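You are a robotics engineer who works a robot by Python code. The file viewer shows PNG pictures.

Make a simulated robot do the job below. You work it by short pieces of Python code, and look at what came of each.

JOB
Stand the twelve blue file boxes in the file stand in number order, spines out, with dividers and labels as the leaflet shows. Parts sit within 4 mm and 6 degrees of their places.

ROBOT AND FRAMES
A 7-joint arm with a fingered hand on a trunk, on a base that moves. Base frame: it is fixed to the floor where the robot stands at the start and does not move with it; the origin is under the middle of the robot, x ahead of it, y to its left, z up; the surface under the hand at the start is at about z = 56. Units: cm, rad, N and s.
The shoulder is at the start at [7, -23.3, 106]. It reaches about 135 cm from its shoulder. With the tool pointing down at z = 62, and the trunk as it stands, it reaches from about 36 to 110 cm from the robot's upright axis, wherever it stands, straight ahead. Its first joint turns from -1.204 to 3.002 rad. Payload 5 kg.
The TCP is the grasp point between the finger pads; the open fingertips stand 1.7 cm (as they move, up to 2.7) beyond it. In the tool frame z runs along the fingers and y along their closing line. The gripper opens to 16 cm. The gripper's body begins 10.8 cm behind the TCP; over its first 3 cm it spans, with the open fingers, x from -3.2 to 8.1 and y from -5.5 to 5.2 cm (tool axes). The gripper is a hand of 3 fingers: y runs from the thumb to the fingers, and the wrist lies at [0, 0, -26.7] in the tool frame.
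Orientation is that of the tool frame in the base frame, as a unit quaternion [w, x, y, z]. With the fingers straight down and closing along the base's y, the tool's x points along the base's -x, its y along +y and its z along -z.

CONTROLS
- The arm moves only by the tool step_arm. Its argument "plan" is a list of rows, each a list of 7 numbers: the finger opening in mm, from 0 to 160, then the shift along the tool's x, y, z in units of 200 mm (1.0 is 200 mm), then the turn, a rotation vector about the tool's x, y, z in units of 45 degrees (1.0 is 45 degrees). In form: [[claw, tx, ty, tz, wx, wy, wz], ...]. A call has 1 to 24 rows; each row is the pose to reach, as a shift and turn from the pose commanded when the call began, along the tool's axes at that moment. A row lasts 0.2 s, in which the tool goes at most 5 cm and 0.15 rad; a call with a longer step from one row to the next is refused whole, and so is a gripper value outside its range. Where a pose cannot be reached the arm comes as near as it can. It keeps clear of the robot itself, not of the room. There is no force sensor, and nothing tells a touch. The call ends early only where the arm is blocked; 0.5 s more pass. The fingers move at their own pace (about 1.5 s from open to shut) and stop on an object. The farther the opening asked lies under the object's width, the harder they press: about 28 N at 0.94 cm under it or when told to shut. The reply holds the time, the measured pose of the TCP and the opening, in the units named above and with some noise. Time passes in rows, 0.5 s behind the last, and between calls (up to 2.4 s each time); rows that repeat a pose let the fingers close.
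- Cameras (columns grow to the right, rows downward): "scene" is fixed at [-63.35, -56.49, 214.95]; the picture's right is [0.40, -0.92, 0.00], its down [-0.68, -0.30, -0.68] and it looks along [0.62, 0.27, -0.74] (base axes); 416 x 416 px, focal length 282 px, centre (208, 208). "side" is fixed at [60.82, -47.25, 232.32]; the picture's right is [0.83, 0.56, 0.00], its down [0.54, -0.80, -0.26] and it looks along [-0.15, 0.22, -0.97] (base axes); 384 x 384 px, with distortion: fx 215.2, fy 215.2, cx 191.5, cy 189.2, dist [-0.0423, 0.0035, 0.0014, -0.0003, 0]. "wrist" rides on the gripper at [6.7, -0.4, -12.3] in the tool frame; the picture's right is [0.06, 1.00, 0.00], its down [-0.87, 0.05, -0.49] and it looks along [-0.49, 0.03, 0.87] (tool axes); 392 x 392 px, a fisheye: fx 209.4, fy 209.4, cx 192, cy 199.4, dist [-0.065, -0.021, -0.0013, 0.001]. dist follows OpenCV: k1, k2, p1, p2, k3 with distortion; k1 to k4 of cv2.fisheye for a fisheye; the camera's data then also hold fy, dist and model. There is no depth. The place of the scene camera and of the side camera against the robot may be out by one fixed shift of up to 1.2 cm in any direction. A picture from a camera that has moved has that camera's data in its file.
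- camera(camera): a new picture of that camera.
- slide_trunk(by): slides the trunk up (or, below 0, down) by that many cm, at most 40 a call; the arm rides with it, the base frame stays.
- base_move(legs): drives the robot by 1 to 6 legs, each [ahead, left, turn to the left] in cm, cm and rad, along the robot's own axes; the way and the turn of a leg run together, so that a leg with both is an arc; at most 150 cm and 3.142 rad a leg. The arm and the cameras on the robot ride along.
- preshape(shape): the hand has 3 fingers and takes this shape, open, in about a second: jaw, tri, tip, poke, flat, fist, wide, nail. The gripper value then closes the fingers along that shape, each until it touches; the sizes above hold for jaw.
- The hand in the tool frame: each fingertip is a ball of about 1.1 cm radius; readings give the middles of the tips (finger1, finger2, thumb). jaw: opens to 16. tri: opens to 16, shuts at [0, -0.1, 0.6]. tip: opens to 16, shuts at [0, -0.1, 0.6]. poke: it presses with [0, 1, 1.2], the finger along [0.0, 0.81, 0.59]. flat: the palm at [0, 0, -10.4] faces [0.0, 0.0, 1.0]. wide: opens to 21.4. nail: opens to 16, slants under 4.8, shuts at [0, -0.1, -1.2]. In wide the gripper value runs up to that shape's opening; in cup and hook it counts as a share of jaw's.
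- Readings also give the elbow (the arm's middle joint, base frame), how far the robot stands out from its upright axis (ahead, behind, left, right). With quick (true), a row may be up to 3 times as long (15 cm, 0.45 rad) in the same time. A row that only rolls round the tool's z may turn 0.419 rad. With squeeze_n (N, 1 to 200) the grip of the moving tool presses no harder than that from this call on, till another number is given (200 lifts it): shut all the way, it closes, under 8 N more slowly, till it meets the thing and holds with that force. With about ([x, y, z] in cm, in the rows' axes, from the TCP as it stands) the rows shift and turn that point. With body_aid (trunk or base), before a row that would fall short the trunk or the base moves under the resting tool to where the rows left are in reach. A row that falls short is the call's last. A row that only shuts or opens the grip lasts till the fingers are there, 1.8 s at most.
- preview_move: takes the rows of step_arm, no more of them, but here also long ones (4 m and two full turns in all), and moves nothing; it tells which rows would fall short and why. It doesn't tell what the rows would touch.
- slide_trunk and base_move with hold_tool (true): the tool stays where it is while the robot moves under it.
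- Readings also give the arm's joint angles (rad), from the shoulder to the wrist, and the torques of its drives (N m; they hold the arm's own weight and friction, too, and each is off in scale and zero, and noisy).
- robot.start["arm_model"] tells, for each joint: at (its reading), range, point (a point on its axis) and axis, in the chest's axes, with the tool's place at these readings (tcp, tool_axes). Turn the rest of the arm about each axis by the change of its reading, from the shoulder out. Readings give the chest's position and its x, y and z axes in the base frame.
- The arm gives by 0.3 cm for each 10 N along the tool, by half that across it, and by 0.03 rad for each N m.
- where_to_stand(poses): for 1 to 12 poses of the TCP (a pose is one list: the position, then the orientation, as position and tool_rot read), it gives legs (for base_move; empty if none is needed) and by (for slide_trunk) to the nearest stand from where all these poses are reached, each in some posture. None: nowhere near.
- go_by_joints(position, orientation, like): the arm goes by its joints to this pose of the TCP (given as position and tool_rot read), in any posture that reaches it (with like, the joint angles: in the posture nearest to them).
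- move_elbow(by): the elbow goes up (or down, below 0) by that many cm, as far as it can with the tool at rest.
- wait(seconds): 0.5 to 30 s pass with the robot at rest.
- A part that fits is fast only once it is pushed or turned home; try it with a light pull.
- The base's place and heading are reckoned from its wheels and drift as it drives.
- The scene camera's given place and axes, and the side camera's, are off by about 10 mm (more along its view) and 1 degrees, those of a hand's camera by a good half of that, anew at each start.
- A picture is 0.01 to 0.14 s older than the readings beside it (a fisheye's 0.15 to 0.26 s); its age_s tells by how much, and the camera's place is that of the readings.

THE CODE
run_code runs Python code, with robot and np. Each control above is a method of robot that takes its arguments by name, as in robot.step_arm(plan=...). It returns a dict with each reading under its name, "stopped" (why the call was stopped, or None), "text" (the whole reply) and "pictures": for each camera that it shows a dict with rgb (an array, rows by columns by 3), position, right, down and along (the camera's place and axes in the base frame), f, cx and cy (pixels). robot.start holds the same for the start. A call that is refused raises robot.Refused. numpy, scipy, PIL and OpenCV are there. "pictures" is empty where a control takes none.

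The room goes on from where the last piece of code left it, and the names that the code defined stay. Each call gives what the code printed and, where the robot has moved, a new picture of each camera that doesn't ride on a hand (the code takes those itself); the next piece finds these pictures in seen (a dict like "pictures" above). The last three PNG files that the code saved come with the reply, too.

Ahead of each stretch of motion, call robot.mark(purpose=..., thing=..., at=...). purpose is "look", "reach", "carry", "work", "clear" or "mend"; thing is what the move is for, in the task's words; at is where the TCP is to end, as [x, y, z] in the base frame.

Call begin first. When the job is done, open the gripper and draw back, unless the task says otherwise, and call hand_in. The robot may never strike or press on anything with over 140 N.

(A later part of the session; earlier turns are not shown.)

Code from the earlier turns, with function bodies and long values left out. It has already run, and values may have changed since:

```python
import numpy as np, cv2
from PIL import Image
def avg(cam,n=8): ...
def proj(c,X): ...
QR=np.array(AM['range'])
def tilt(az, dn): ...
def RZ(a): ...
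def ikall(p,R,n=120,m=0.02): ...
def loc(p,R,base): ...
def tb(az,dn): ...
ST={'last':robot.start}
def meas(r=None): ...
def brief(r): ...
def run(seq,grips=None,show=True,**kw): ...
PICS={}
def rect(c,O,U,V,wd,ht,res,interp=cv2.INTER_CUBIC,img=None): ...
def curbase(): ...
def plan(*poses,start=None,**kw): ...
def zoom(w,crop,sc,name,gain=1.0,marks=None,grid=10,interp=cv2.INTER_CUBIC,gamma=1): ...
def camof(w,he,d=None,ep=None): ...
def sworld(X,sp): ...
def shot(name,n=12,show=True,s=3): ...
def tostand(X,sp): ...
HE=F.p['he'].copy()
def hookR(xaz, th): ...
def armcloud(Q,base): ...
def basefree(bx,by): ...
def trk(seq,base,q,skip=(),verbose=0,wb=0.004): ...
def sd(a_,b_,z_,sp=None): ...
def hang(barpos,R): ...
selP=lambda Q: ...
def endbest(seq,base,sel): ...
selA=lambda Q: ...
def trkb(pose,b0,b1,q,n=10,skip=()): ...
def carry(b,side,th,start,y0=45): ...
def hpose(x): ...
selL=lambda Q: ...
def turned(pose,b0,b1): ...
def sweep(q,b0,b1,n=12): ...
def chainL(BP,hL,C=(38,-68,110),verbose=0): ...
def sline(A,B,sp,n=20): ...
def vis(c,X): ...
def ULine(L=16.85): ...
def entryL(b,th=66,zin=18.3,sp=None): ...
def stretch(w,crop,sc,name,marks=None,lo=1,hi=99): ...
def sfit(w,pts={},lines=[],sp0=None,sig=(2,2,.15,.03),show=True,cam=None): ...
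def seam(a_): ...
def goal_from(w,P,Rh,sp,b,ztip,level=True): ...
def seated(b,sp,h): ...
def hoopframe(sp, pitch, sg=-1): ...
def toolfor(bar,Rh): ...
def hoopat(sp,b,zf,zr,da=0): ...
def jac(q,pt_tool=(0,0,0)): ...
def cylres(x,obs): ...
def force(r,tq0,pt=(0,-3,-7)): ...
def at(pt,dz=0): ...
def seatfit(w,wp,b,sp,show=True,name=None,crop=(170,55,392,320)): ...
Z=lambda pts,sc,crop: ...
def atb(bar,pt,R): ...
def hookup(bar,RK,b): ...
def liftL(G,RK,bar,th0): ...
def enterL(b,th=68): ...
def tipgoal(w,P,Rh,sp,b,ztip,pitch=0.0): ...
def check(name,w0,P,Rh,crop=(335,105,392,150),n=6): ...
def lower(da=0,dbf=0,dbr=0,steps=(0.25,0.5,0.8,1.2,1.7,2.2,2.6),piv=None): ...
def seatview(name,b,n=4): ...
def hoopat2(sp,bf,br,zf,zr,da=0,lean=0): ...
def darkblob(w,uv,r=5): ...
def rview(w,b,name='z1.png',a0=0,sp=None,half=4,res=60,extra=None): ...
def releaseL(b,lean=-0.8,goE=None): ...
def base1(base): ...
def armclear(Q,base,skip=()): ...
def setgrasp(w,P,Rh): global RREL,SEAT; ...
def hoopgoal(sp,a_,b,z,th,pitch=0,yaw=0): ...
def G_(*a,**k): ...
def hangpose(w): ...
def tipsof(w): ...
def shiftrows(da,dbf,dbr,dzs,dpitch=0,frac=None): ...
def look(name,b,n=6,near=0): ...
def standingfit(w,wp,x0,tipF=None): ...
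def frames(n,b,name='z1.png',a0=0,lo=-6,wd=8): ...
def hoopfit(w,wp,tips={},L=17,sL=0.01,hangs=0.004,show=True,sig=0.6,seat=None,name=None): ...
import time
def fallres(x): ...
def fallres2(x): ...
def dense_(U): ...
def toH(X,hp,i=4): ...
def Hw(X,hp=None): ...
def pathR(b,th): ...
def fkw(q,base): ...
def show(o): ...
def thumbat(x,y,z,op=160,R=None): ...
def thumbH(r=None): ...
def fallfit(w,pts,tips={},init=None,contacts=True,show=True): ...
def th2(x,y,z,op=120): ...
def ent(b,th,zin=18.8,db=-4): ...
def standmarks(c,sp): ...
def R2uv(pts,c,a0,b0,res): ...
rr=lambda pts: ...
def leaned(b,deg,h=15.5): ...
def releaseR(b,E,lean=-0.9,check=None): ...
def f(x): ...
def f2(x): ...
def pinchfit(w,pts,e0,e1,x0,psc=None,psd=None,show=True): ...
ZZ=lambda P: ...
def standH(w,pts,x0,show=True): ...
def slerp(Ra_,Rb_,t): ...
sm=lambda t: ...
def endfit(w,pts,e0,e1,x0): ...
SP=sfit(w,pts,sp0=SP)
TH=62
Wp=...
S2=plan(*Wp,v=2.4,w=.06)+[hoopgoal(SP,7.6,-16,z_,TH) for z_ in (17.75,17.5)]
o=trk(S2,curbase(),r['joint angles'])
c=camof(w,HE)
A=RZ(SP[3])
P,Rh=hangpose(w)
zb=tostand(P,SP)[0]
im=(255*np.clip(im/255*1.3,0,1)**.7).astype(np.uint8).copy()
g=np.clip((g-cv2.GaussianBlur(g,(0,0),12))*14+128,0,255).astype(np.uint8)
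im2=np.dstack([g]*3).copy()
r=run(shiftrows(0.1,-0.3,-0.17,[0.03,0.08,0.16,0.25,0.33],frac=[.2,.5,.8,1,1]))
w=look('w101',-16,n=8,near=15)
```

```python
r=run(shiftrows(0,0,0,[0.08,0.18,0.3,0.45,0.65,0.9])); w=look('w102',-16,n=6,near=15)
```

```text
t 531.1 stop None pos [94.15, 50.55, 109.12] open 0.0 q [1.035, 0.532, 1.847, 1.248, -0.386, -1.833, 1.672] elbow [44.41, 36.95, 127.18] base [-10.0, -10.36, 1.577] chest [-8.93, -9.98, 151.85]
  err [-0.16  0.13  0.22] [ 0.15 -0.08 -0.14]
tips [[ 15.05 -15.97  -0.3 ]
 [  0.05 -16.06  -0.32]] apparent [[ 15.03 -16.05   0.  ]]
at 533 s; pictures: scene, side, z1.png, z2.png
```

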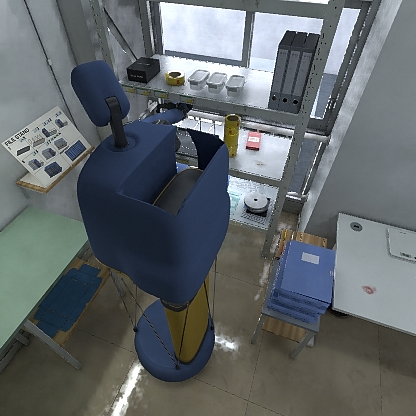

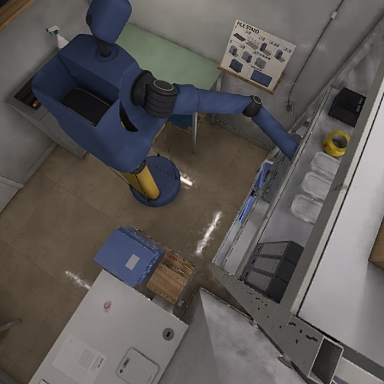

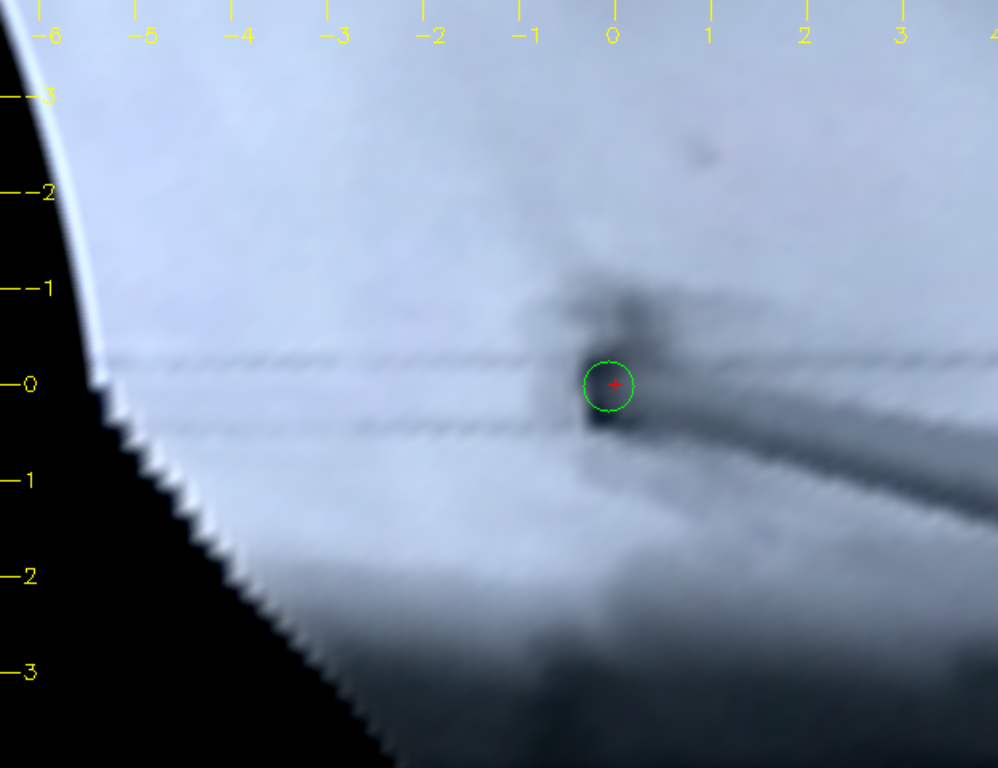

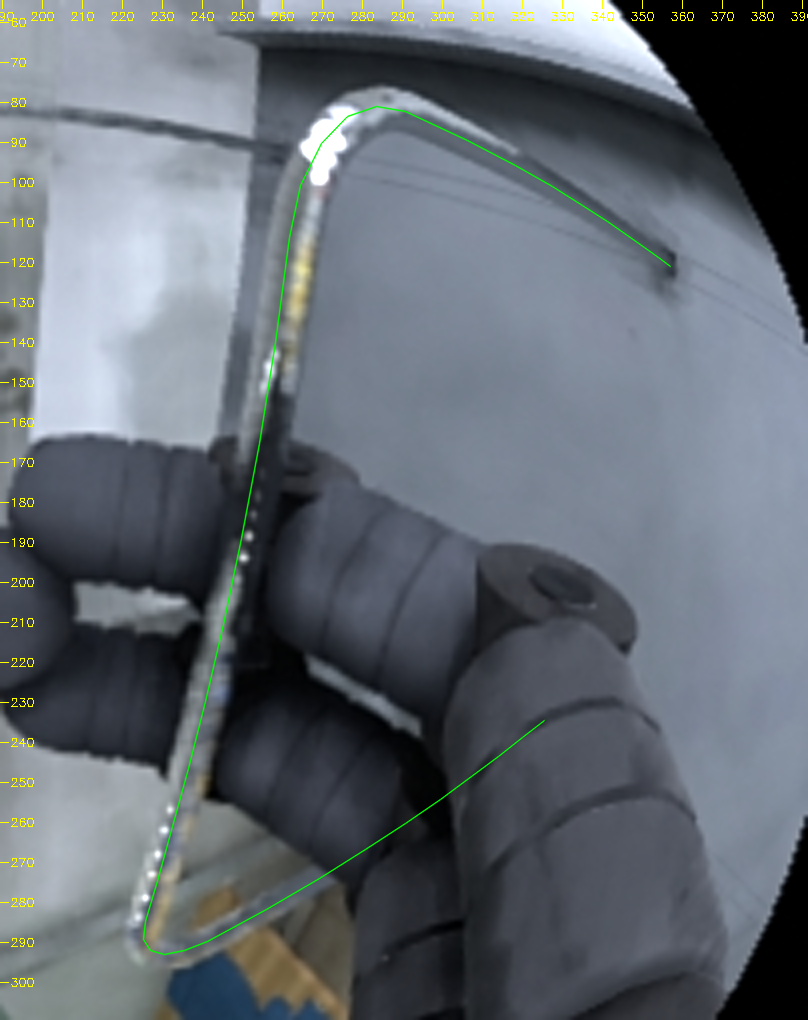

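```python
p0,R0=ST['cmd']; bd=RZ(SP[3])[:,1]
r=run([(p0+[0,0,-z_]+bd*b_,R0) for z_,b_ in ((0.35,0),(0.7,-0.1),(0.9,-0.35),(1.0,-0.7),(1.45,-0.8))]); w=shot('w103',n=6,show=False); c=camof(w,HE)
i1=zoom(w,(170,55,392,330),3,None,gain=1.6,marks=[(proj(c,leaned(-15.9,-3)),(0,255,0),1)])
p0,R0=ST['cmd']; off=meas()[0]-p0; barL=sworld([7.5,-16.8,15.45],SP)-off
E=(sd(-26,-24,20,SP),hookR(-38,58)); robot.mark(purpose='clear',thing='divider',at=[float(x) for x in E[0]])
R1=hookR(4.1,59); o0=atb(barL,(1.4,-2.9),R0); o1=atb(barL,(0.3,-2.6),R1); o2=atb(barL,(0,-1.0),R1); o3=atb(barL,(0,0.7),R1); o4=atb(barL,(1.3,2.0),R1)
x3=tostand(o4[0],SP)[0]; print(x3)
m1=(sworld([1,x3[1]-1.5,x3[2]],SP),hookR(4.1-10,61)); m2=(sworld([-10,x3[1]-3,x3[2]],SP),hookR(4.1-28,61))
seq=[(p0,R0),o0,o1,o2,o3,o4]+plan(m1,m2,E,start=o4,v=4,ease=(False,True))
o=trk(seq,curbase(),ST['last']['joint angles']); print(show(o)); assert o['cl'][0]>1.5
r=run(seq,22); w2=shot('w104',n=10,show=False); c=camof(w2,HE)
i2=zoom(w2,(100,0,392,275),3,None,gain=1.5,marks=[(vis(c,leaned(b_,-3)),(0,255,0)) for b_ in (0,-16,-30)])
Image.fromarray(np.hstack([i1,i2])).save('a.png')
```

```text
t 536.7 stop None pos [94.2, 49.94, 107.71] open 0.0 q [1.021, 0.538, 1.868, 1.239, -0.382, -1.831, 1.653] elbow [44.76, 36.25, 126.89] base [-10.0, -10.36, 1.577] chest [-8.96, -9.99, 151.85]
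  err [-0.16  0.32  0.26] [ 0.15 -0.08 -0.14]
[  7.65 -18.18  17.34]
{'ok': True, 'q': array([ 1.36, -0.11,  2.14,  2.35, -0.33, -1.55,  1.62]), 'm': 0.12, 'cl': (4.2, 'beam', 8)}
t 543.3 stop None pos [61.6, 37.21, 112.35] open 2.14 q [1.424, -0.086, 2.206, 2.372, -0.443, -1.55, 1.646] elbow [10.99, 52.28, 141.62] base [-10.0, -10.36, 1.577] chest [-9.46, -9.81, 151.9]
  err [0.01 0.4  0.25] [-0.31  0.   -0.09]
at 543 s; pictures: scene, side, a.png
```

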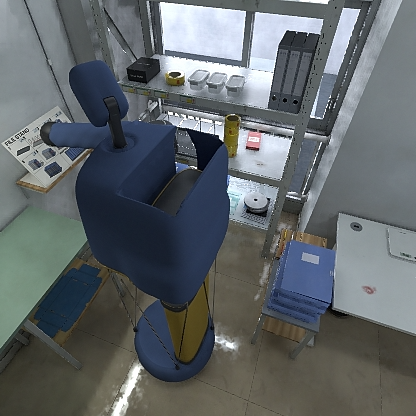

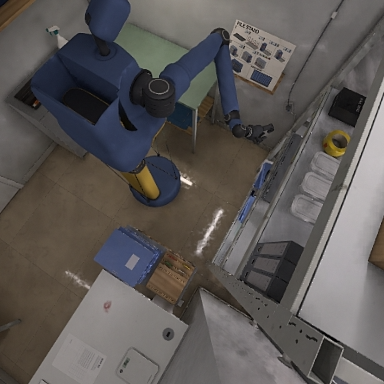

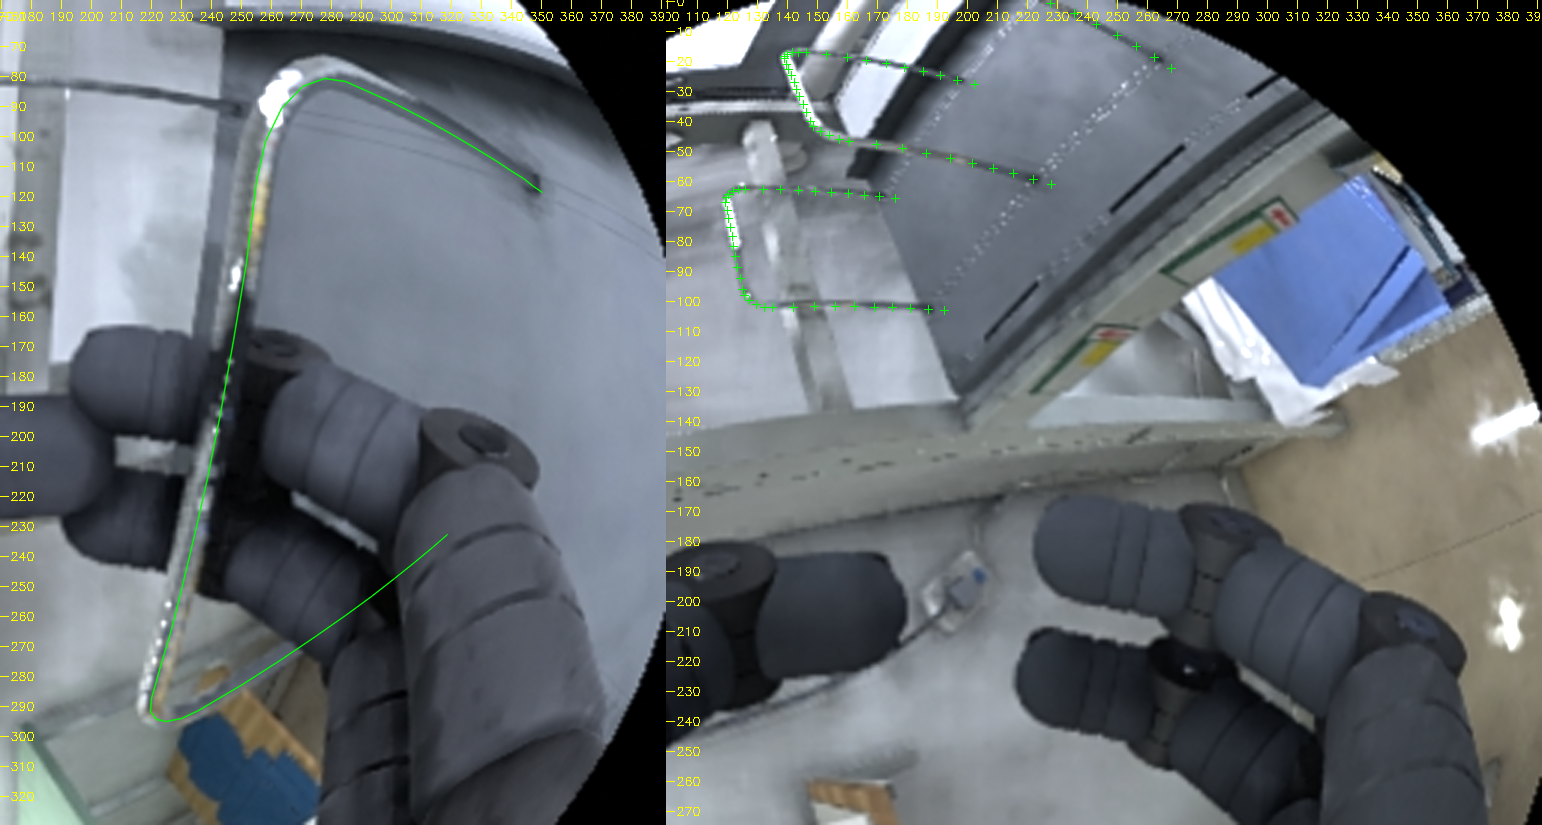

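```python
for k,w in PICS.items():
    try:
        c=camof(w,HE); uv=proj(c,[[92,22,55]])[0]; d=np.array([92,22,55])-c['position']; ang=np.degrees(np.arccos(d@c['along']/np.linalg.norm(d)))
        if ang<48 and int(k[1:])<66: print(k,np.round(c['position']),uv.round(),round(np.linalg.norm(d)))
    except Exception as ex: pass
print([k for k in PICS if not k.startswith('w')])
sc_=avg('scene',30)
zoom(sc_,(130,140,260,230),9,'a.png',gain=1.0,grid=10)
```

```text
w0 [ 40. -66. 132.] [337. 218.] 128
w1 [ 45. -24. 127.] [260. 114.] 98
w4 [ 58.  45. 115.] [101.  62.] 72
w5 [ 66.  21. 113.] [190.  58.] 64
w31 [ 57.  29. 117.] [347. 248.] 71
['tmp']
at 543 s; pictures: a.png
```

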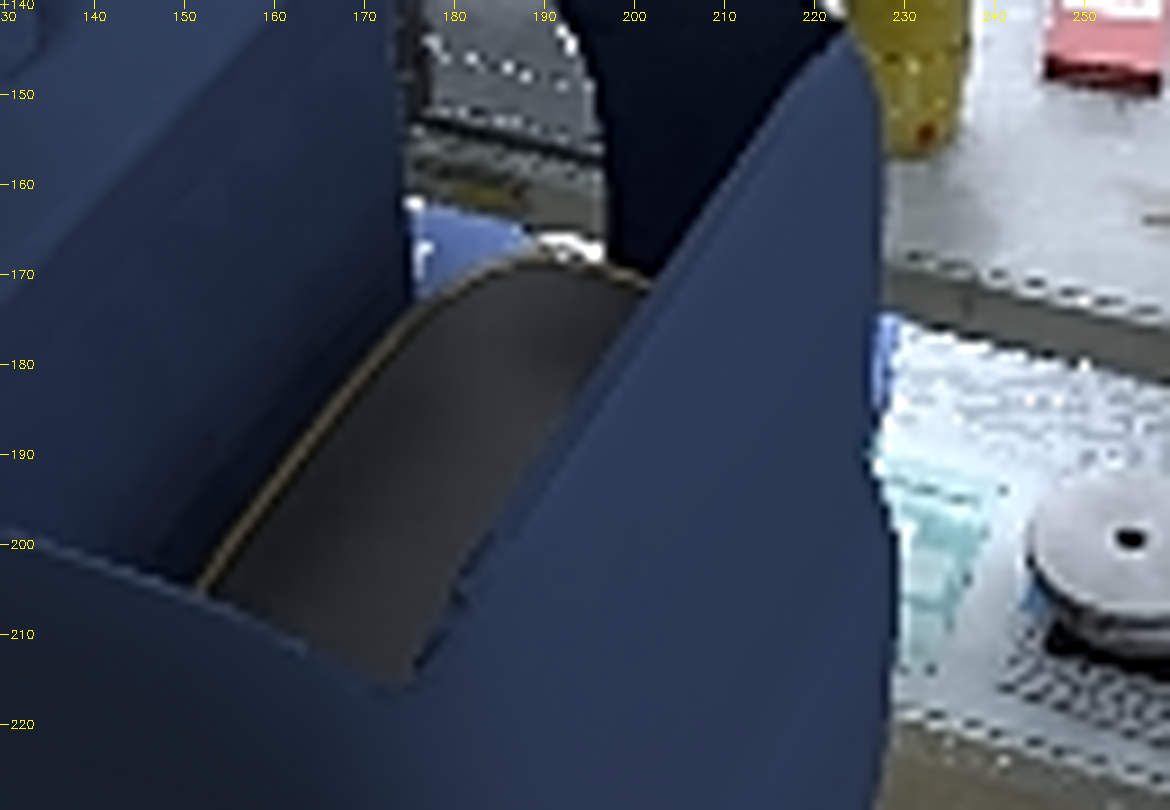

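```python
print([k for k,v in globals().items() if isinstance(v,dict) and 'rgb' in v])
st=robot.start['pictures']; print(st.keys())
ims=[zoom(PICS[k],(0,0,392,392),2,None,gain=1.3,grid=0) for k in ('w1','w4','w7','w8')]
Image.fromarray(np.vstack([np.hstack(ims[:2]),np.hstack(ims[2:])])).save('a.png')
zoom(st['scene'],(130,140,260,230),9,'b.png',gain=1.0,grid=10)
```

```text
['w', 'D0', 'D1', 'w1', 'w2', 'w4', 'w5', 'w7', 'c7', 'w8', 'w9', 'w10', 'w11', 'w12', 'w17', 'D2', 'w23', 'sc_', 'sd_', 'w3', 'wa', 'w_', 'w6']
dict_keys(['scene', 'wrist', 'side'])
at 543 s; pictures: a.png, b.png
```

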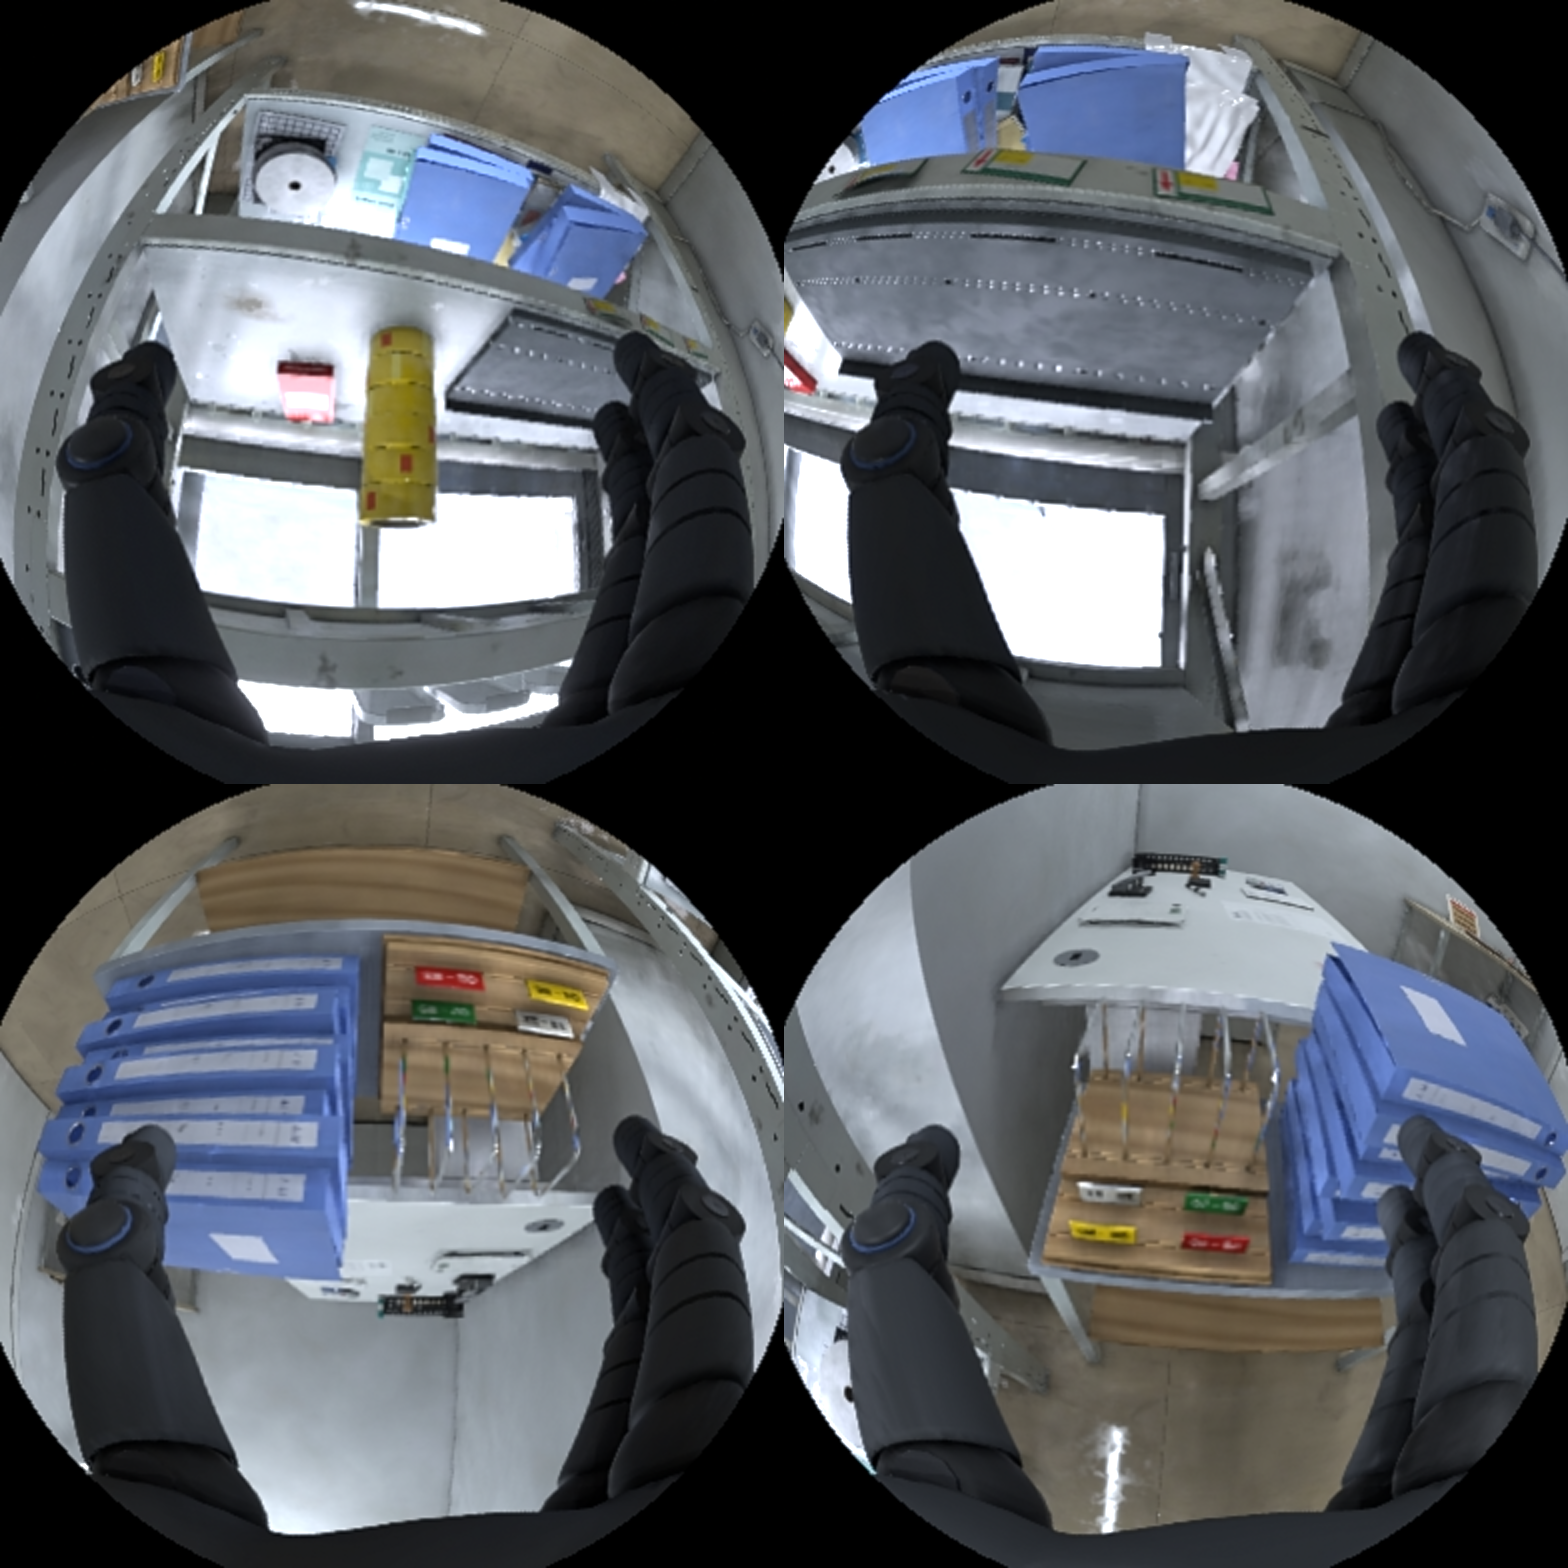

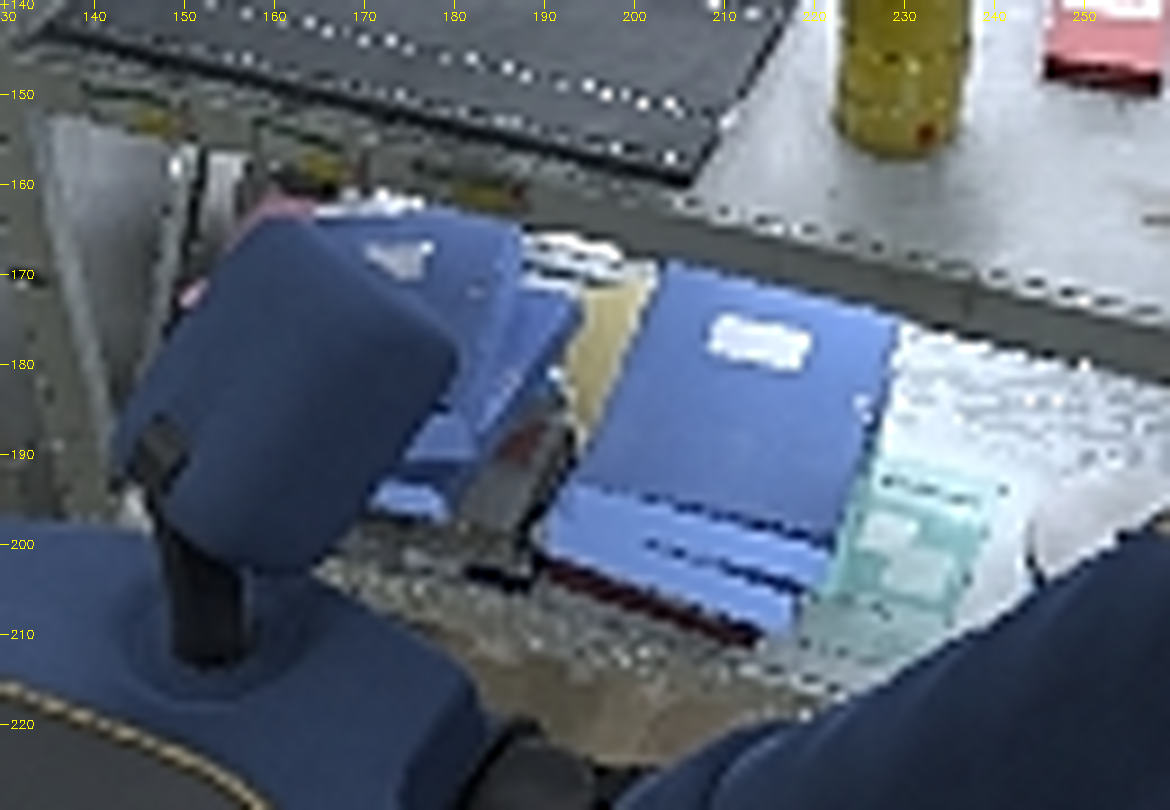

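```python
def topR(az,dn): return hookR(az+90,-(90-dn))
def P_(x,y,z,R): return (np.array([x,y,z],float),R)
AZ=np.degrees(SP[3])
def lowseq(y0,x0,b):
    W=[P_(x0+6,y0-12,60,topR(AZ,30)),P_(x0-6,y0-12,60,topR(AZ,30)),P_(x0-12,y0+2,55,topR(-50,5)),P_(x0-6,y0-2,53,topR(-60,0)),P_(x0-30,y0-4,57,topR(-60,0)),
       P_(48,(y0+55)/2,80,topR(-30,10)@RZ(np.radians(45))),(sd(-34,b,10,SP),tilt(AZ,-25)),(sd(-6,b,9,SP),tilt(AZ,-25))]
    return [W[0]]+plan(*W[1:],start=W[0],v=10,w=.28,ease=(False,False))
SA=lowseq(20,78,-8); SB=lowseq(50,80,-4); print(len(SA),len(SB))
def startq(pose,B,k=3,m=0.15):
    Q=ikall(*loc(*pose,B),n=30,m=m); Q=Q[Q[:,1]<1.75] if len(Q) else Q
    if len(Q)==0: return []
    cst=(1/(np.minimum(Q-QR[:,0],QR[:,1]-Q)+.02)).sum(1); out=[]
    for i in np.argsort(cst):
        if all(np.abs(Q[i]-q).max()>1.0 for q in out): out.append(Q[i])
        if len(out)>=k: break
    return out
t0=time.time(); res=[]
for bx,by in [(-25,0),(-10,-10),(-10,5),(5,-10),(5,5),(20,-15),(-25,-15)]:
    if basefree(bx,by)<3: continue
    for h in (0.6,1.0,1.4,1.8,2.2):
        for z in (70,85,100,115):
            B=(bx,by,h,z)
            for q in startq(SB[-1],B):
                o=trk(SB[::-1],B,q)
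                if not o['ok']: continue
                o1=trk(SB,B,o['q']); 
                if not o1['ok']: continue
                o2=trk(plan(SA[0],start=SB[0],v=10)+SA[1:],B,o['q'])
                if o2['ok']: res.append((round(min(o1['m'],o2['m'],.3)*10+min(o1['cl'][0],o2['cl'][0],3),2),B,o1['m'],o1['cl'],o2['m'],o2['cl'],o['q'],o1['q']))
res.sort(key=lambda r:-r[0]); print(time.time()-t0,len(res))
for r in res[:14]: print(*r)
```

```text
20 20
13.663227081298828 33
-3.5 (-10, -10, 1.8, 115) 0.04 (-2.5, 'green', 1) 0.04 (-3.9, 'green', 12) [ 1.11  0.24  2.09  1.74  0.05 -0.47 -1.23] [ 1.42  0.15  2.07  1.69 -0.91  0.    0.23]
-3.5 (-25, -15, 2.2, 70) 0.55 (-6.5, 'green', 3) 0.33 (-6.5, 'green', 8) [ 2.26  0.97  1.26  1.6   0.41 -0.25 -2.17] [ 2.15  0.78  1.38  1.39 -0.52 -0.27 -0.37]
-3.5 (-25, -15, 2.2, 85) 0.47 (-6.5, 'green', 2) 0.34 (-6.5, 'green', 7) [ 1.16  1.01  1.8   1.56  0.6  -0.51 -1.61] [ 1.08  0.86  1.48  1.48 -0.05 -0.08  0.44]
-3.5 (-25, -15, 2.2, 85) 0.47 (-6.5, 'green', 2) 0.34 (-6.5, 'green', 7) [ 1.09  0.99  1.81  1.56  0.63 -0.53 -1.57] [ 1.02  0.87  1.47  1.48 -0.01 -0.08  0.48]
-4.0 (-25, -15, 2.2, 85) 0.36 (-6.5, 'green', 2) 0.25 (-6.5, 'green', 12) [ 1.75  1.07  1.67  1.57  0.36 -0.39 -1.92] [ 1.77  0.84  1.59  1.45 -0.57 -0.21 -0.07]
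-4.3 (-25, -15, 1.8, 70) 0.27 (-6.5, 'green', 2) 0.22 (-6.5, 'green', 7) [ 1.43  0.54  1.31  1.62  0.86 -0.42 -1.69] [ 1.47  0.42  1.11  1.41  0.04 -0.03  0.2 ]
-4.5 (-25, -15, 1.8, 85) 0.2 (-6.5, 'green', 2) 0.24 (-6.5, 'green', 7) [ 1.27  0.48  1.55  1.62  0.64 -0.46 -1.53] [ 1.26  0.38  1.24  1.47 -0.04  0.01  0.36]
-4.9 (-25, -15, 2.2, 70) 0.49 (-6.5, 'green', 2) 0.16 (-6.5, 'green', 8) [ 1.32  1.07  1.46  1.55  0.86 -0.5  -1.72] [ 1.4   0.93  1.19  1.41  0.02 -0.13  0.26]
-5.1 (-25, 0, 1.8, 100) 0.17 (-6.5, 'green', 2) 0.14 (-6.5, 'green', 12) [ 0.83  0.46  1.75  1.7   0.48 -0.74 -1.18] [ 0.77  0.38  1.3   1.73  0.08 -0.11  0.78]
-5.1 (-25, 0, 1.8, 100) 0.18 (-6.5, 'green', 2) 0.14 (-6.5, 'green', 8) [ 0.79  0.45  1.73  1.7   0.49 -0.75 -1.15] [ 0.76  0.38  1.29  1.73  0.1  -0.11  0.79]
-5.4 (-25, -15, 1.8, 85) 0.15 (-6.5, 'green', 2) 0.11 (-6.5, 'green', 7) [ 1.68  0.53  1.78  1.64  0.32 -0.33 -1.87] [ 1.71  0.34  1.7   1.45 -0.58 -0.11 -0.12]
-5.5 (-25, -15, 1.8, 70) 0.13 (-6.5, 'green', 2) 0.1 (-6.5, 'green', 7) [ 1.99  0.49  1.63  1.66  0.36 -0.2  -2.1 ] [ 1.92  0.33  1.6   1.39 -0.49 -0.14 -0.33]
-5.5 (-25, -15, 2.2, 70) 0.37 (-6.5, 'green', 2) 0.1 (-6.5, 'green', 8) [ 1.21  1.07  1.49  1.55  0.91 -0.53 -1.67] [ 1.34  0.95  1.19  1.41  0.07 -0.13  0.31]
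-5.7 (-25, 0, 1.8, 115) 0.08 (-6.5, 'green', 1) 0.16 (-6.5, 'green', 7) [ 0.65  0.37  1.87  1.53  0.24 -0.61 -0.87] [ 0.83  0.28  1.59  1.63 -0.23  0.07  0.73]
at 543 s; pictures: none, as the robot has not moved
```

```python
Bc=curbase(); q0=np.array(ST['last']['joint angles']); C=ST['cmd']
for tgt in [P_(58,26,112,topR(AZ,22)),P_(60,32,112,topR(AZ-10,22))]:
  for mid in [P_(58,30,112,tb(20,25)),P_(58,30,112,tilt(20,25))]:
    S=plan(mid,tgt); o=trk(S,Bc,q0); print(len(S),show(o))
    if o['ok']:
        for dz in (40,46): print('   down',dz,sweep(o['q'],Bc,Bc[:3]+(Bc[3]-dz,)),armcloud(o['q'][None],Bc)[0][0,3].round())
```

```text
28 {'ok': False, 'why': 'jump 10', 'q': array([ 1.93,  0.66,  2.56,  2.42,  1.41, -1.66,  0.07]), 'm': 0, 'cl': (12.9, 'leaf', 0)}
23 {'ok': True, 'q': array([ 1.51, -0.32,  2.48,  2.41, -0.58, -0.51, -0.99]), 'm': 0.07, 'cl': (11.8, 'leaf', 0)}
   down 40 (3.9, 'green') [ -3.  50. 146.]
   down 46 (-1.4, 'green') [ -3.  50. 146.]
29 {'ok': False, 'why': 'jump 12', 'q': array([ 1.89,  0.64,  2.56,  2.45,  1.44, -1.72,  0.33]), 'm': 0, 'cl': (12.7, 'leaf', 0)}
23 {'ok': False, 'why': 'jump 3', 'q': array([ 1.82,  0.21,  2.55,  2.4 , -0.55, -1.38,  0.86]), 'm': 0, 'cl': (12.0, 'leaf', 0)}
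at 543 s; pictures: none, as the robot has not moved
```

```python
for B1 in [(-22,-18,1.2,Bc[3]),(-20,-12,1.2,Bc[3]),(-20,-15,1.0,Bc[3]),(-15,-20,1.3,Bc[3])]:
    C1=turned(C,Bc,B1); print(B1,C1[0].round(),sweep(q0,Bc,B1),basefree(*B1[:2]).round())
    for dz in (40,):
      B2=B1[:3]+(B1[3]-dz,); C2=turned(C,Bc,B2); print('  trunk',sweep(q0,B1,B2))
      for tgt in [P_(60,28,68,topR(AZ,22))]:
        for nm,mid in (('top',tilt(10,25)),('below',tb(10,25))):
            S=plan(((C2[0]+tgt[0])/2,mid),tgt,start=C2); o=trk(S,B2,q0); print('   ',nm,len(S),show(o))
```

```text
(-22, -18, 1.2, 151.9) [ 62.  -0. 112.] (12.0, 'leaf') 22.0
  trunk (16.0, 'green')
    top 24 {'ok': True, 'q': array([ 1.69, -0.4 ,  2.55,  1.95, -0.58, -0.31, -1.48]), 'm': 0.0, 'cl': (2.7, 'green', 3)}
    below 27 {'ok': False, 'why': 'jump 4', 'q': array([ 1.87,  0.22,  2.54,  2.34, -0.32, -1.39,  1.33]), 'm': 0, 'cl': (16.9, 'green', 0)}
(-20, -12, 1.2, 151.9) [ 64.   6. 112.] (12.0, 'leaf') 24.0
  trunk (16.0, 'green')
    top 24 {'ok': False, 'why': 'jump 21', 'q': array([ 1.66, -0.39,  2.56,  2.1 , -0.64, -0.46, -1.09]), 'm': 0, 'cl': (0.3, 'green', 3)}
    below 27 {'ok': False, 'why': 'jump 4', 'q': array([ 1.86,  0.23,  2.53,  2.35, -0.29, -1.41,  1.31]), 'm': 0, 'cl': (17.1, 'green', 0)}
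(-20, -15, 1.0, 151.9) [ 66. -15. 112.] (12.0, 'leaf') 23.0
  trunk (22.3, 'sh1')
    top 24 {'ok': False, 'why': 'jump 12', 'q': array([ 1.66, -0.39,  2.56,  2.24, -0.71, -0.85,  0.17]), 'm': 0, 'cl': (18.6, 'green', 8)}
    below 26 {'ok': False, 'why': 'jump 5', 'q': array([ 1.91,  0.22,  2.56,  2.35, -0.11, -1.39,  1.24]), 'm': 0, 'cl': (21.6, 'sh1', 0)}
(-15, -20, 1.3, 151.9) [ 67.   6. 112.] (12.0, 'leaf') 16.0
  trunk (16.7, 'green')
    top 23 {'ok': False, 'why': 'jump 18', 'q': array([ 1.68, -0.4 ,  2.57,  2.1 , -0.61, -0.37, -0.79]), 'm': 0, 'cl': (2.9, 'green', 3)}
    below 27 {'ok': False, 'why': 'jump 4', 'q': array([ 2.01,  0.41,  2.56,  2.35, -0.01, -1.4 ,  0.8 ]), 'm': 0, 'cl': (16.9, 'sh1', 0)}
at 543 s; pictures: none, as the robot has not moved
```

```python
def selfclear(Q):
    pts,rad=armcloud(np.atleast_2d(Q),(0,0,0,0)); d=np.hypot(np.maximum(0,np.abs(pts[...,0]+4)-8),np.maximum(0,np.abs(pts[...,1])-8))-12-rad
    return d[:,3:].min(1)
def trolseq(z,b):
    W=[P_(28,-62,z,topR(AZ-90,0)),P_(30,-52,z+2,topR(AZ-90,0)),P_(44,-36,max(z+8,88),topR(AZ-75,5)@RZ(np.radians(25))),P_(55,-5,102,topR(AZ-35,5)@RZ(np.radians(70))),(sd(-32,b-3,17.5,SP),tilt(AZ-5,0)),(sd(-18,b,17,SP),tilt(AZ,0)),(sd(-2,b,16.3,SP),tilt(AZ,0))]
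    return [W[0]]+plan(*W[1:],start=W[0],v=10,w=.28,ease=(False,False))
T1_=trolseq(82,-24); T2_=trolseq(58,-52); print(len(T1_),len(T2_))
t0=time.time(); res=[]
for bx in (-35,-25,-15,-5):
  for by in (-30,-15,0,10):
    if basefree(bx,by)<3: continue
    for h in (0,0.35,0.7,1.05,1.4):
        for z in (90,105,120,135):
            B=(bx,by,h,z)
            for q in startq(T1_[-1],B,k=2):
                o=trk(T1_[::-1],B,q,skip=('stack','trolley'))
                if not o['ok']: continue
                o1=trk(T1_,B,o['q'],skip=('stack','trolley'))
                if not o1['ok']: continue
                o2=trk(plan(T2_[0],start=T1_[0],v=10)+T2_[1:],B,o['q'],skip=('stack','trolley'))
                if o2['ok']:
                    sc=min(selfclear(o1['Q']).min(),selfclear(o2['Q']).min())
                    res.append((round(min(o1['m'],o2['m'],.35)*10+min(o1['cl'][0],o2['cl'][0],3)+min(sc,3),2),B,o1['m'],o1['cl'],o2['m'],o2['cl'],round(sc),o['q'],o1['q']))
res.sort(key=lambda r:-r[0]); print(time.time()-t0,len(res))
for r in res[:18]: print(*r)
```

```text
15 15
9.636313676834106 58
6.6 (-35, 0, 0.7, 90) 0.06 (4.3, 'green', 10) 0.09 (6.8, 'green', 11) 5 [ 0.52  0.24  1.08  2.36  1.11 -0.3  -1.25] [ 1.24 -0.1   0.24  1.22  0.76 -0.54  0.8 ]
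6.4 (-35, -15, 1.4, 135) 0.04 (11.1, 'green', 3) 0.06 (7.2, 'green', 13) 15 [ 0.62  0.27  2.51  1.9   0.17  0.19 -0.52] [ 1.33  0.14  1.85  1.32 -0.32 -0.13  0.18]
6.2 (-25, -30, 1.4, 120) 0.03 (12.3, 'sh1', 14) 0.02 (12.2, 'green', 6) 19 [ 1.03  0.19  2.52  2.37 -0.02  0.09 -0.62] [ 1.8   0.07  2.23  1.33 -0.58 -0.1  -0.37]
6.2 (-25, -30, 1.4, 135) 0.03 (12.3, 'sh1', 14) 0.02 (12.3, 'sh1', 16) 16 [ 0.84  0.01  2.51  2.1   0.2   0.29 -0.41] [ 1.55  0.08  2.21  1.22 -0.61 -0.02 -0.19]
6.2 (-25, -15, 1.4, 135) 0.02 (8.5, 'green', 3) 0.02 (7.6, 'green', 8) 9 [ 0.56  0.07  2.51  2.01  0.27  0.1  -0.36] [ 1.58  0.08  2.21  1.53 -0.63 -0.28 -0.03]
5.05 (-35, -30, 1.4, 105) 0.09 (8.0, 'green', 11) 0.2 (12.3, 'sh1', 16) 1 [ 0.3   0.07  1.56  2.42  1.2  -0.01 -0.95] [ 1.24  0.26  0.86  1.1   0.55 -0.09  0.63]
3.7 (-35, -30, 1.4, 120) 0.19 (12.1, 'green', 11) 0.22 (12.3, 'sh1', 16) -1 [ 0.22 -0.11  1.6   2.21  1.23  0.05 -0.55] [ 1.06  0.25  0.89  1.08  0.49 -0.03  0.8 ]
2.68 (-35, -30, 1.4, 120) 0.19 (12.1, 'green', 11) 0.19 (12.3, 'sh1', 16) -2 [ 0.19 -0.11  1.57  2.2   1.27  0.05 -0.55] [ 1.05  0.26  0.87  1.08  0.51 -0.04  0.82]
2.66 (-35, -30, 1.4, 135) 0.14 (12.3, 'sh1', 14) 0.14 (12.3, 'sh1', 16) -2 [ 0.2  -0.18  1.65  1.92  1.23  0.13 -0.21] [0.95 0.25 0.96 0.96 0.42 0.12 0.93]
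1.64 (-35, -30, 1.05, 105) 0.08 (12.3, 'sh1', 14) 0.08 (12.3, 'sh1', 16) -2 [ 0.33 -0.11  1.05  2.43  1.27  0.17 -0.97] [ 1.3   0.04  0.48  0.77  0.71 -0.03  0.93]
1.26 (-35, -30, 1.4, 135) 0.14 (12.3, 'sh1', 14) 0.16 (12.3, 'sh1', 16) -3 [ 0.17 -0.18  1.61  1.92  1.27  0.11 -0.2 ] [0.95 0.25 0.96 0.96 0.42 0.12 0.93]
1.1 (-35, -30, 1.05, 120) 0.08 (12.3, 'sh1', 14) 0.08 (12.3, 'sh1', 16) -3 [ 0.23 -0.24  1.13  2.21  1.29  0.2  -0.57] [1.16 0.05 0.47 0.74 0.67 0.04 1.07]
1.1 (-35, -30, 1.05, 120) 0.08 (12.3, 'sh1', 14) 0.08 (12.3, 'sh1', 16) -3 [ 0.23 -0.24  1.13  2.21  1.29  0.2  -0.57] [1.16 0.05 0.47 0.74 0.67 0.04 1.07]
1.08 (-35, 0, 1.4, 135) 0.24 (6.0, 'green', 11) 0.19 (12.3, 'sh1', 16) -4 [-0.2  -0.06  1.81  1.67  1.1  -0.22  0.02] [ 0.51  0.28  1.01  1.54  0.33 -0.36  1.15]
0.8 (-35, 0, 1.4, 135) 0.04 (-0.4, 'green', 5) 0.07 (-2.6, 'green', 12) 12 [ 0.32  0.3   2.52  1.73  0.29  0.07 -0.42] [ 1.06  0.14  1.62  1.55 -0.17 -0.33  0.54]
0.66 (-35, -15, 1.4, 105) 0.13 (-1.2, 'green', 11) 0.11 (1.7, 'green', 12) 1 [ 0.17  0.18  1.88  2.31  1.05 -0.28 -0.85] [ 1.08  0.29  0.86  1.43  0.55 -0.38  0.62]
0.46 (-35, -30, 1.05, 135) 0.07 (12.3, 'sh1', 14) 0.06 (12.3, 'sh1', 16) -3 [ 0.2  -0.29  1.22  1.92  1.29  0.24 -0.22] [1.1  0.07 0.54 0.55 0.61 0.24 1.2 ]
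0.3 (-25, 0, 1.4, 135) 0.02 (-2.6, 'green', 5) 0.02 (-2.9, 'green', 9) 4 [ 0.27  0.1   2.52  1.84  0.35 -0.03 -0.26] [ 1.45  0.08  2.07  1.76 -0.57 -0.47  0.23]
at 543 s; pictures: none, as the robot has not moved
```

```python
def trolseq(z,b,ph):
    W=[P_(28,-62,z,topR(AZ-90+ph,0)),P_(30,-52,z+2,topR(AZ-90+ph,0)),P_(44,-36,max(z+8,88),topR(AZ-75+ph,-ph*.2)@RZ(np.radians(25))),P_(55,-5,102,topR(AZ-35+ph*.6,-ph*.7)@RZ(np.radians(70))),(sd(-32,b-3,17.5,SP),tilt(AZ-5,-ph)),(sd(-18,b,17,SP),tilt(AZ,-ph)),(sd(-2,b,16.3,SP),tilt(AZ,-ph))]
    return [W[0]]+plan(*W[1:],start=W[0],v=10,w=.28,ease=(False,False))
for ph in (30,-25):
  T1_=trolseq(82,-24,ph); T2_=trolseq(58,-52,ph); res=[]
  for bx in (-40,-30,-20):
    for by in (-35,-20,-5,8):
      if basefree(bx,by)<3: continue
      for h in (0.35,0.7,1.05,1.4):
        for z in (75,90,105,120,135):
            B=(bx,by,h,z)
            for q in startq(T1_[-1],B,k=2):
                o=trk(T1_[::-1],B,q,skip=('stack','trolley'))
                if not o['ok']: continue
                o1=trk(T1_,B,o['q'],skip=('stack','trolley'))
                if not o1['ok']: continue
                o2=trk(plan(T2_[0],start=T1_[0],v=10)+T2_[1:],B,o['q'],skip=('stack','trolley'))
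                if o2['ok']:
                    sc=min(selfclear(o1['Q']).min(),selfclear(o2['Q']).min())
                    res.append((round(min(o1['m'],o2['m'],.35)*10+min(o1['cl'][0],o2['cl'][0],3)+min(sc,3),2),B,o1['m'],o1['cl'],o2['m'],o2['cl'],round(sc),o['q'],o1['q']))
  res.sort(key=lambda r:-r[0]); print(ph,len(res))
  for r in res[:7]: print(*r)
```

```text
30 77
8.1 (-30, 8, 0.35, 120) 0.21 (5.1, 'sh1', 15) 0.25 (5.1, 'sh1', 16) 5 [-0.63  0.4   0.42  2.17  1.19 -0.55  0.13] [ 0.78 -0.11 -0.31  1.09  0.58  0.2   1.52]
7.6 (-30, 8, 0.7, 120) 0.17 (5.1, 'sh1', 15) 0.16 (5.1, 'sh1', 16) 4 [-0.91  0.17  0.74  2.15  1.13 -0.57  0.35] [ 0.62  0.16 -0.03  1.37  0.57  0.09  1.47]
6.59 (-30, 8, 0.7, 120) 0.17 (5.1, 'sh1', 15) 0.16 (5.1, 'sh1', 16) 2 [-0.87  0.13  0.78  2.16  1.07 -0.56  0.34] [0.62 0.13 0.02 1.38 0.52 0.1  1.43]
6.54 (-30, 8, 0.7, 135) 0.21 (5.1, 'sh1', 15) 0.22 (5.1, 'sh1', 16) 1 [-0.84  0.19  0.56  1.87  1.19 -0.41  0.53] [ 0.56  0.14 -0.03  1.17  0.61  0.31  1.59]
6.4 (-40, -20, 1.05, 120) 0.04 (5.1, 'sh1', 15) 0.05 (5.1, 'sh1', 16) 18 [ 0.99  0.08  2.47  2.31 -0.64 -0.29 -0.53] [ 1.29  0.18  1.88  0.4  -0.94  0.23 -0.29]
6.2 (-30, 8, 0.35, 105) 0.02 (5.1, 'sh1', 15) 0.09 (5.1, 'sh1', 16) 4 [-0.48  0.37  0.64  2.38  1.1  -0.78 -0.18] [ 0.89 -0.12 -0.28  1.21  0.55  0.01  1.42]
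4.92 (-30, 8, 0.35, 135) 0.19 (5.1, 'sh1', 15) 0.24 (5.1, 'sh1', 16) 0 [-0.61  0.41  0.25  1.89  1.22 -0.39  0.37] [ 0.74 -0.16 -0.23  0.86  0.57  0.47  1.59]
-25 60
7.7 (-40, -20, 1.4, 135) 0.17 (9.7, 'beam', 15) 0.19 (9.7, 'beam', 17) 22 [ 0.36  0.29  2.    1.56  1.25  0.4  -0.22] [ 1.2   0.29  1.25  1.06  0.58 -0.22  0.47]
7.4 (-40, -20, 1.4, 120) 0.14 (6.2, 'green', 6) 0.19 (6.0, 'green', 9) 31 [ 0.65  0.43  2.09  1.87  0.82  0.48 -0.67] [ 1.54  0.27  1.43  1.11  0.55 -0.09  0.07]
7.2 (-40, -35, 1.4, 105) 0.12 (9.7, 'beam', 15) 0.17 (9.7, 'beam', 17) 37 [ 1.09  0.36  1.86  2.12  0.54  0.67 -1.01] [ 1.84  0.4   1.7   0.58  0.42  0.47 -0.16]
7.2 (-40, -35, 1.4, 120) 0.12 (9.7, 'beam', 15) 0.18 (9.7, 'beam', 17) 35 [ 0.91  0.3   2.01  1.94  0.76  0.69 -0.66] [1.63 0.37 1.62 0.66 0.43 0.32 0.05]
6.7 (-30, -35, 1.4, 90) 0.07 (9.7, 'beam', 15) 0.1 (9.7, 'beam', 17) 32 [ 0.89  0.35  1.52  2.42  0.79  0.51 -1.34] [1.89 0.23 1.28 0.73 0.82 0.33 0.1 ]
6.7 (-30, -35, 1.4, 105) 0.07 (9.7, 'beam', 15) 0.11 (9.7, 'beam', 17) 25 [ 0.7   0.18  1.69  2.31  1.04  0.5  -0.94] [1.62 0.18 1.15 0.92 0.83 0.08 0.26]
6.6 (-30, -20, 1.4, 120) 0.08 (2.8, 'green', 8) 0.13 (2.9, 'green', 11) 18 [ 0.41  0.2   1.98  2.03  1.13  0.27 -0.59] [ 1.29  0.14  1.09  1.37  0.82 -0.32  0.28]
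at 543 s; pictures: none, as the robot has not moved
```

```python
def lowseq(y0,x0,b,ph=45):
    W=[P_(x0+6,y0-12,60,topR(AZ,30)),P_(x0-6,y0-12,60,topR(AZ,30)),P_(x0-12,y0+2,55,topR(AZ-90+ph,5)),P_(x0-6,y0-2,53,topR(AZ-90+ph,0)),P_(x0-26,y0-4,57,topR(AZ-90+ph,0)),
       P_(52,(y0+55)/2,80,topR(-20,-ph*.5)@RZ(np.radians(45))),(sd(-32,b,10,SP),tilt(AZ,-ph)),(sd(-7,b,9,SP),tilt(AZ,-ph))]
    return [W[0]]+plan(*W[1:],start=W[0],v=10,w=.28,ease=(False,False))
SA=lowseq(20,78,-12); SB=lowseq(50,80,-4); res=[]
for bx in (-30,-20,-10,0):
  for by in (-20,-5,8):
    if basefree(bx,by)<3: continue
    for h in (0.35,0.7,1.05,1.4,1.75):
        for z in (65,80,95,110):
            B=(bx,by,h,z)
            for q in startq(SB[-1],B):
                o=trk(SB[::-1],B,q)
                if not o['ok']: continue
                o1=trk(SB,B,o['q'])
                if not o1['ok']: continue
                o2=trk(plan(SA[0],start=SB[0],v=10)+SA[1:],B,o['q'])
                if o2['ok']:
                    sc=min(selfclear(o1['Q']).min(),selfclear(o2['Q']).min())
                    res.append((round(min(o1['m'],o2['m'],.3)*10+min(o1['cl'][0],o2['cl'][0],3)+min(sc,3),2),B,o1['m'],o1['cl'],o2['m'],o2['cl'],round(sc),o['q'],o1['q']))
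res.sort(key=lambda r:-r[0]); print(len(res))
for r in res[:14]: print(*r)
```

```text
115
0.5 (-10, -20, 1.4, 65) 0.0 (-2.5, 'green', 8) 0.05 (0.4, 'green', 6) 21 [ 1.3  -0.09  0.9   1.72  1.17 -0.32 -1.54] [1.16 0.17 0.35 1.33 0.43 0.23 0.67]
0.5 (-10, -20, 1.4, 65) 0.0 (-2.5, 'green', 8) 0.05 (0.4, 'green', 6) 21 [ 1.3  -0.09  0.9   1.72  1.17 -0.32 -1.54] [1.16 0.17 0.35 1.33 0.43 0.23 0.67]
-0.5 (-30, -20, 1.75, 80) 0.4 (-6.5, 'green', 2) 0.35 (-4.8, 'green', 6) 29 [ 1.27  0.52  1.39  1.42  0.74 -0.38 -1.42] [ 1.11  0.58  1.05  1.11 -0.13  0.39  0.58]
-0.5 (-30, -20, 1.75, 80) 0.4 (-6.5, 'green', 2) 0.38 (-3.2, 'green', 16) 27 [ 1.16  0.53  1.31  1.41  0.82 -0.45 -1.33] [ 1.1   0.58  1.04  1.11 -0.11  0.39  0.59]
-0.5 (-30, -20, 1.75, 95) 0.33 (-6.5, 'green', 3) 0.33 (-6.5, 'green', 7) 40 [ 1.53  0.55  1.92  1.39  0.21 -0.21 -1.72] [ 1.26  0.52  1.64  0.98 -0.83  0.32  0.06]
-0.6 (-30, -20, 1.75, 80) 0.33 (-6.5, 'green', 3) 0.29 (-6.5, 'green', 7) 42 [ 1.9   0.55  1.85  1.46  0.18 -0.13 -2.04] [ 1.53  0.52  1.64  1.01 -0.85  0.11 -0.1 ]
-0.6 (-20, -20, 1.75, 80) 0.29 (-5.8, 'green', 7) 0.22 (-0.9, 'green', 6) 22 [ 1.08  0.38  1.23  1.64  0.95 -0.52 -1.36] [0.97 0.47 0.91 1.36 0.1  0.31 0.68]
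-0.7 (-30, -20, 1.75, 95) 0.33 (-6.5, 'green', 1) 0.28 (-4.9, 'green', 6) 25 [ 1.19  0.48  1.64  1.37  0.49 -0.33 -1.34] [ 1.02  0.52  1.29  1.06 -0.36  0.51  0.48]
-0.7 (-30, -20, 1.75, 95) 0.33 (-6.5, 'green', 1) 0.28 (-4.1, 'green', 6) 24 [ 1.17  0.48  1.62  1.37  0.51 -0.34 -1.32] [ 1.02  0.52  1.28  1.06 -0.35  0.52  0.49]
-0.8 (-30, -20, 1.75, 65) 0.32 (-6.5, 'green', 2) 0.27 (-6.5, 'green', 7) 40 [ 2.15  0.51  1.73  1.46  0.21  0.   -2.21] [ 1.76  0.52  1.57  0.96 -0.79  0.01 -0.28]
-0.9 (-30, -5, 1.75, 80) 0.31 (-6.5, 'green', 3) 0.26 (-6.5, 'green', 11) 41 [ 1.93  0.62  1.75  1.66  0.3  -0.37 -2.13] [ 1.54  0.48  1.65  1.38 -0.86 -0.11  0.13]
-0.9 (-20, -20, 1.75, 80) 0.25 (-5.8, 'green', 8) 0.19 (0.3, 'green', 6) 21 [ 1.05  0.39  1.21  1.64  0.98 -0.54 -1.34] [0.96 0.48 0.89 1.36 0.13 0.31 0.71]
-1.0 (-30, -5, 1.75, 95) 0.34 (-6.5, 'green', 2) 0.25 (-6.5, 'green', 7) 19 [ 0.92  0.5   1.6   1.57  0.58 -0.65 -1.23] [0.68 0.52 1.17 1.42 0.01 0.32 0.92]
-1.0 (-20, -20, 1.75, 95) 0.24 (-5.8, 'green', 8) 0.18 (1.4, 'sh1', 22) 17 [ 0.96  0.3   1.43  1.59  0.7  -0.48 -1.15] [ 0.86  0.38  1.07  1.33 -0.02  0.47  0.7 ]
at 543 s; pictures: none, as the robot has not moved
```

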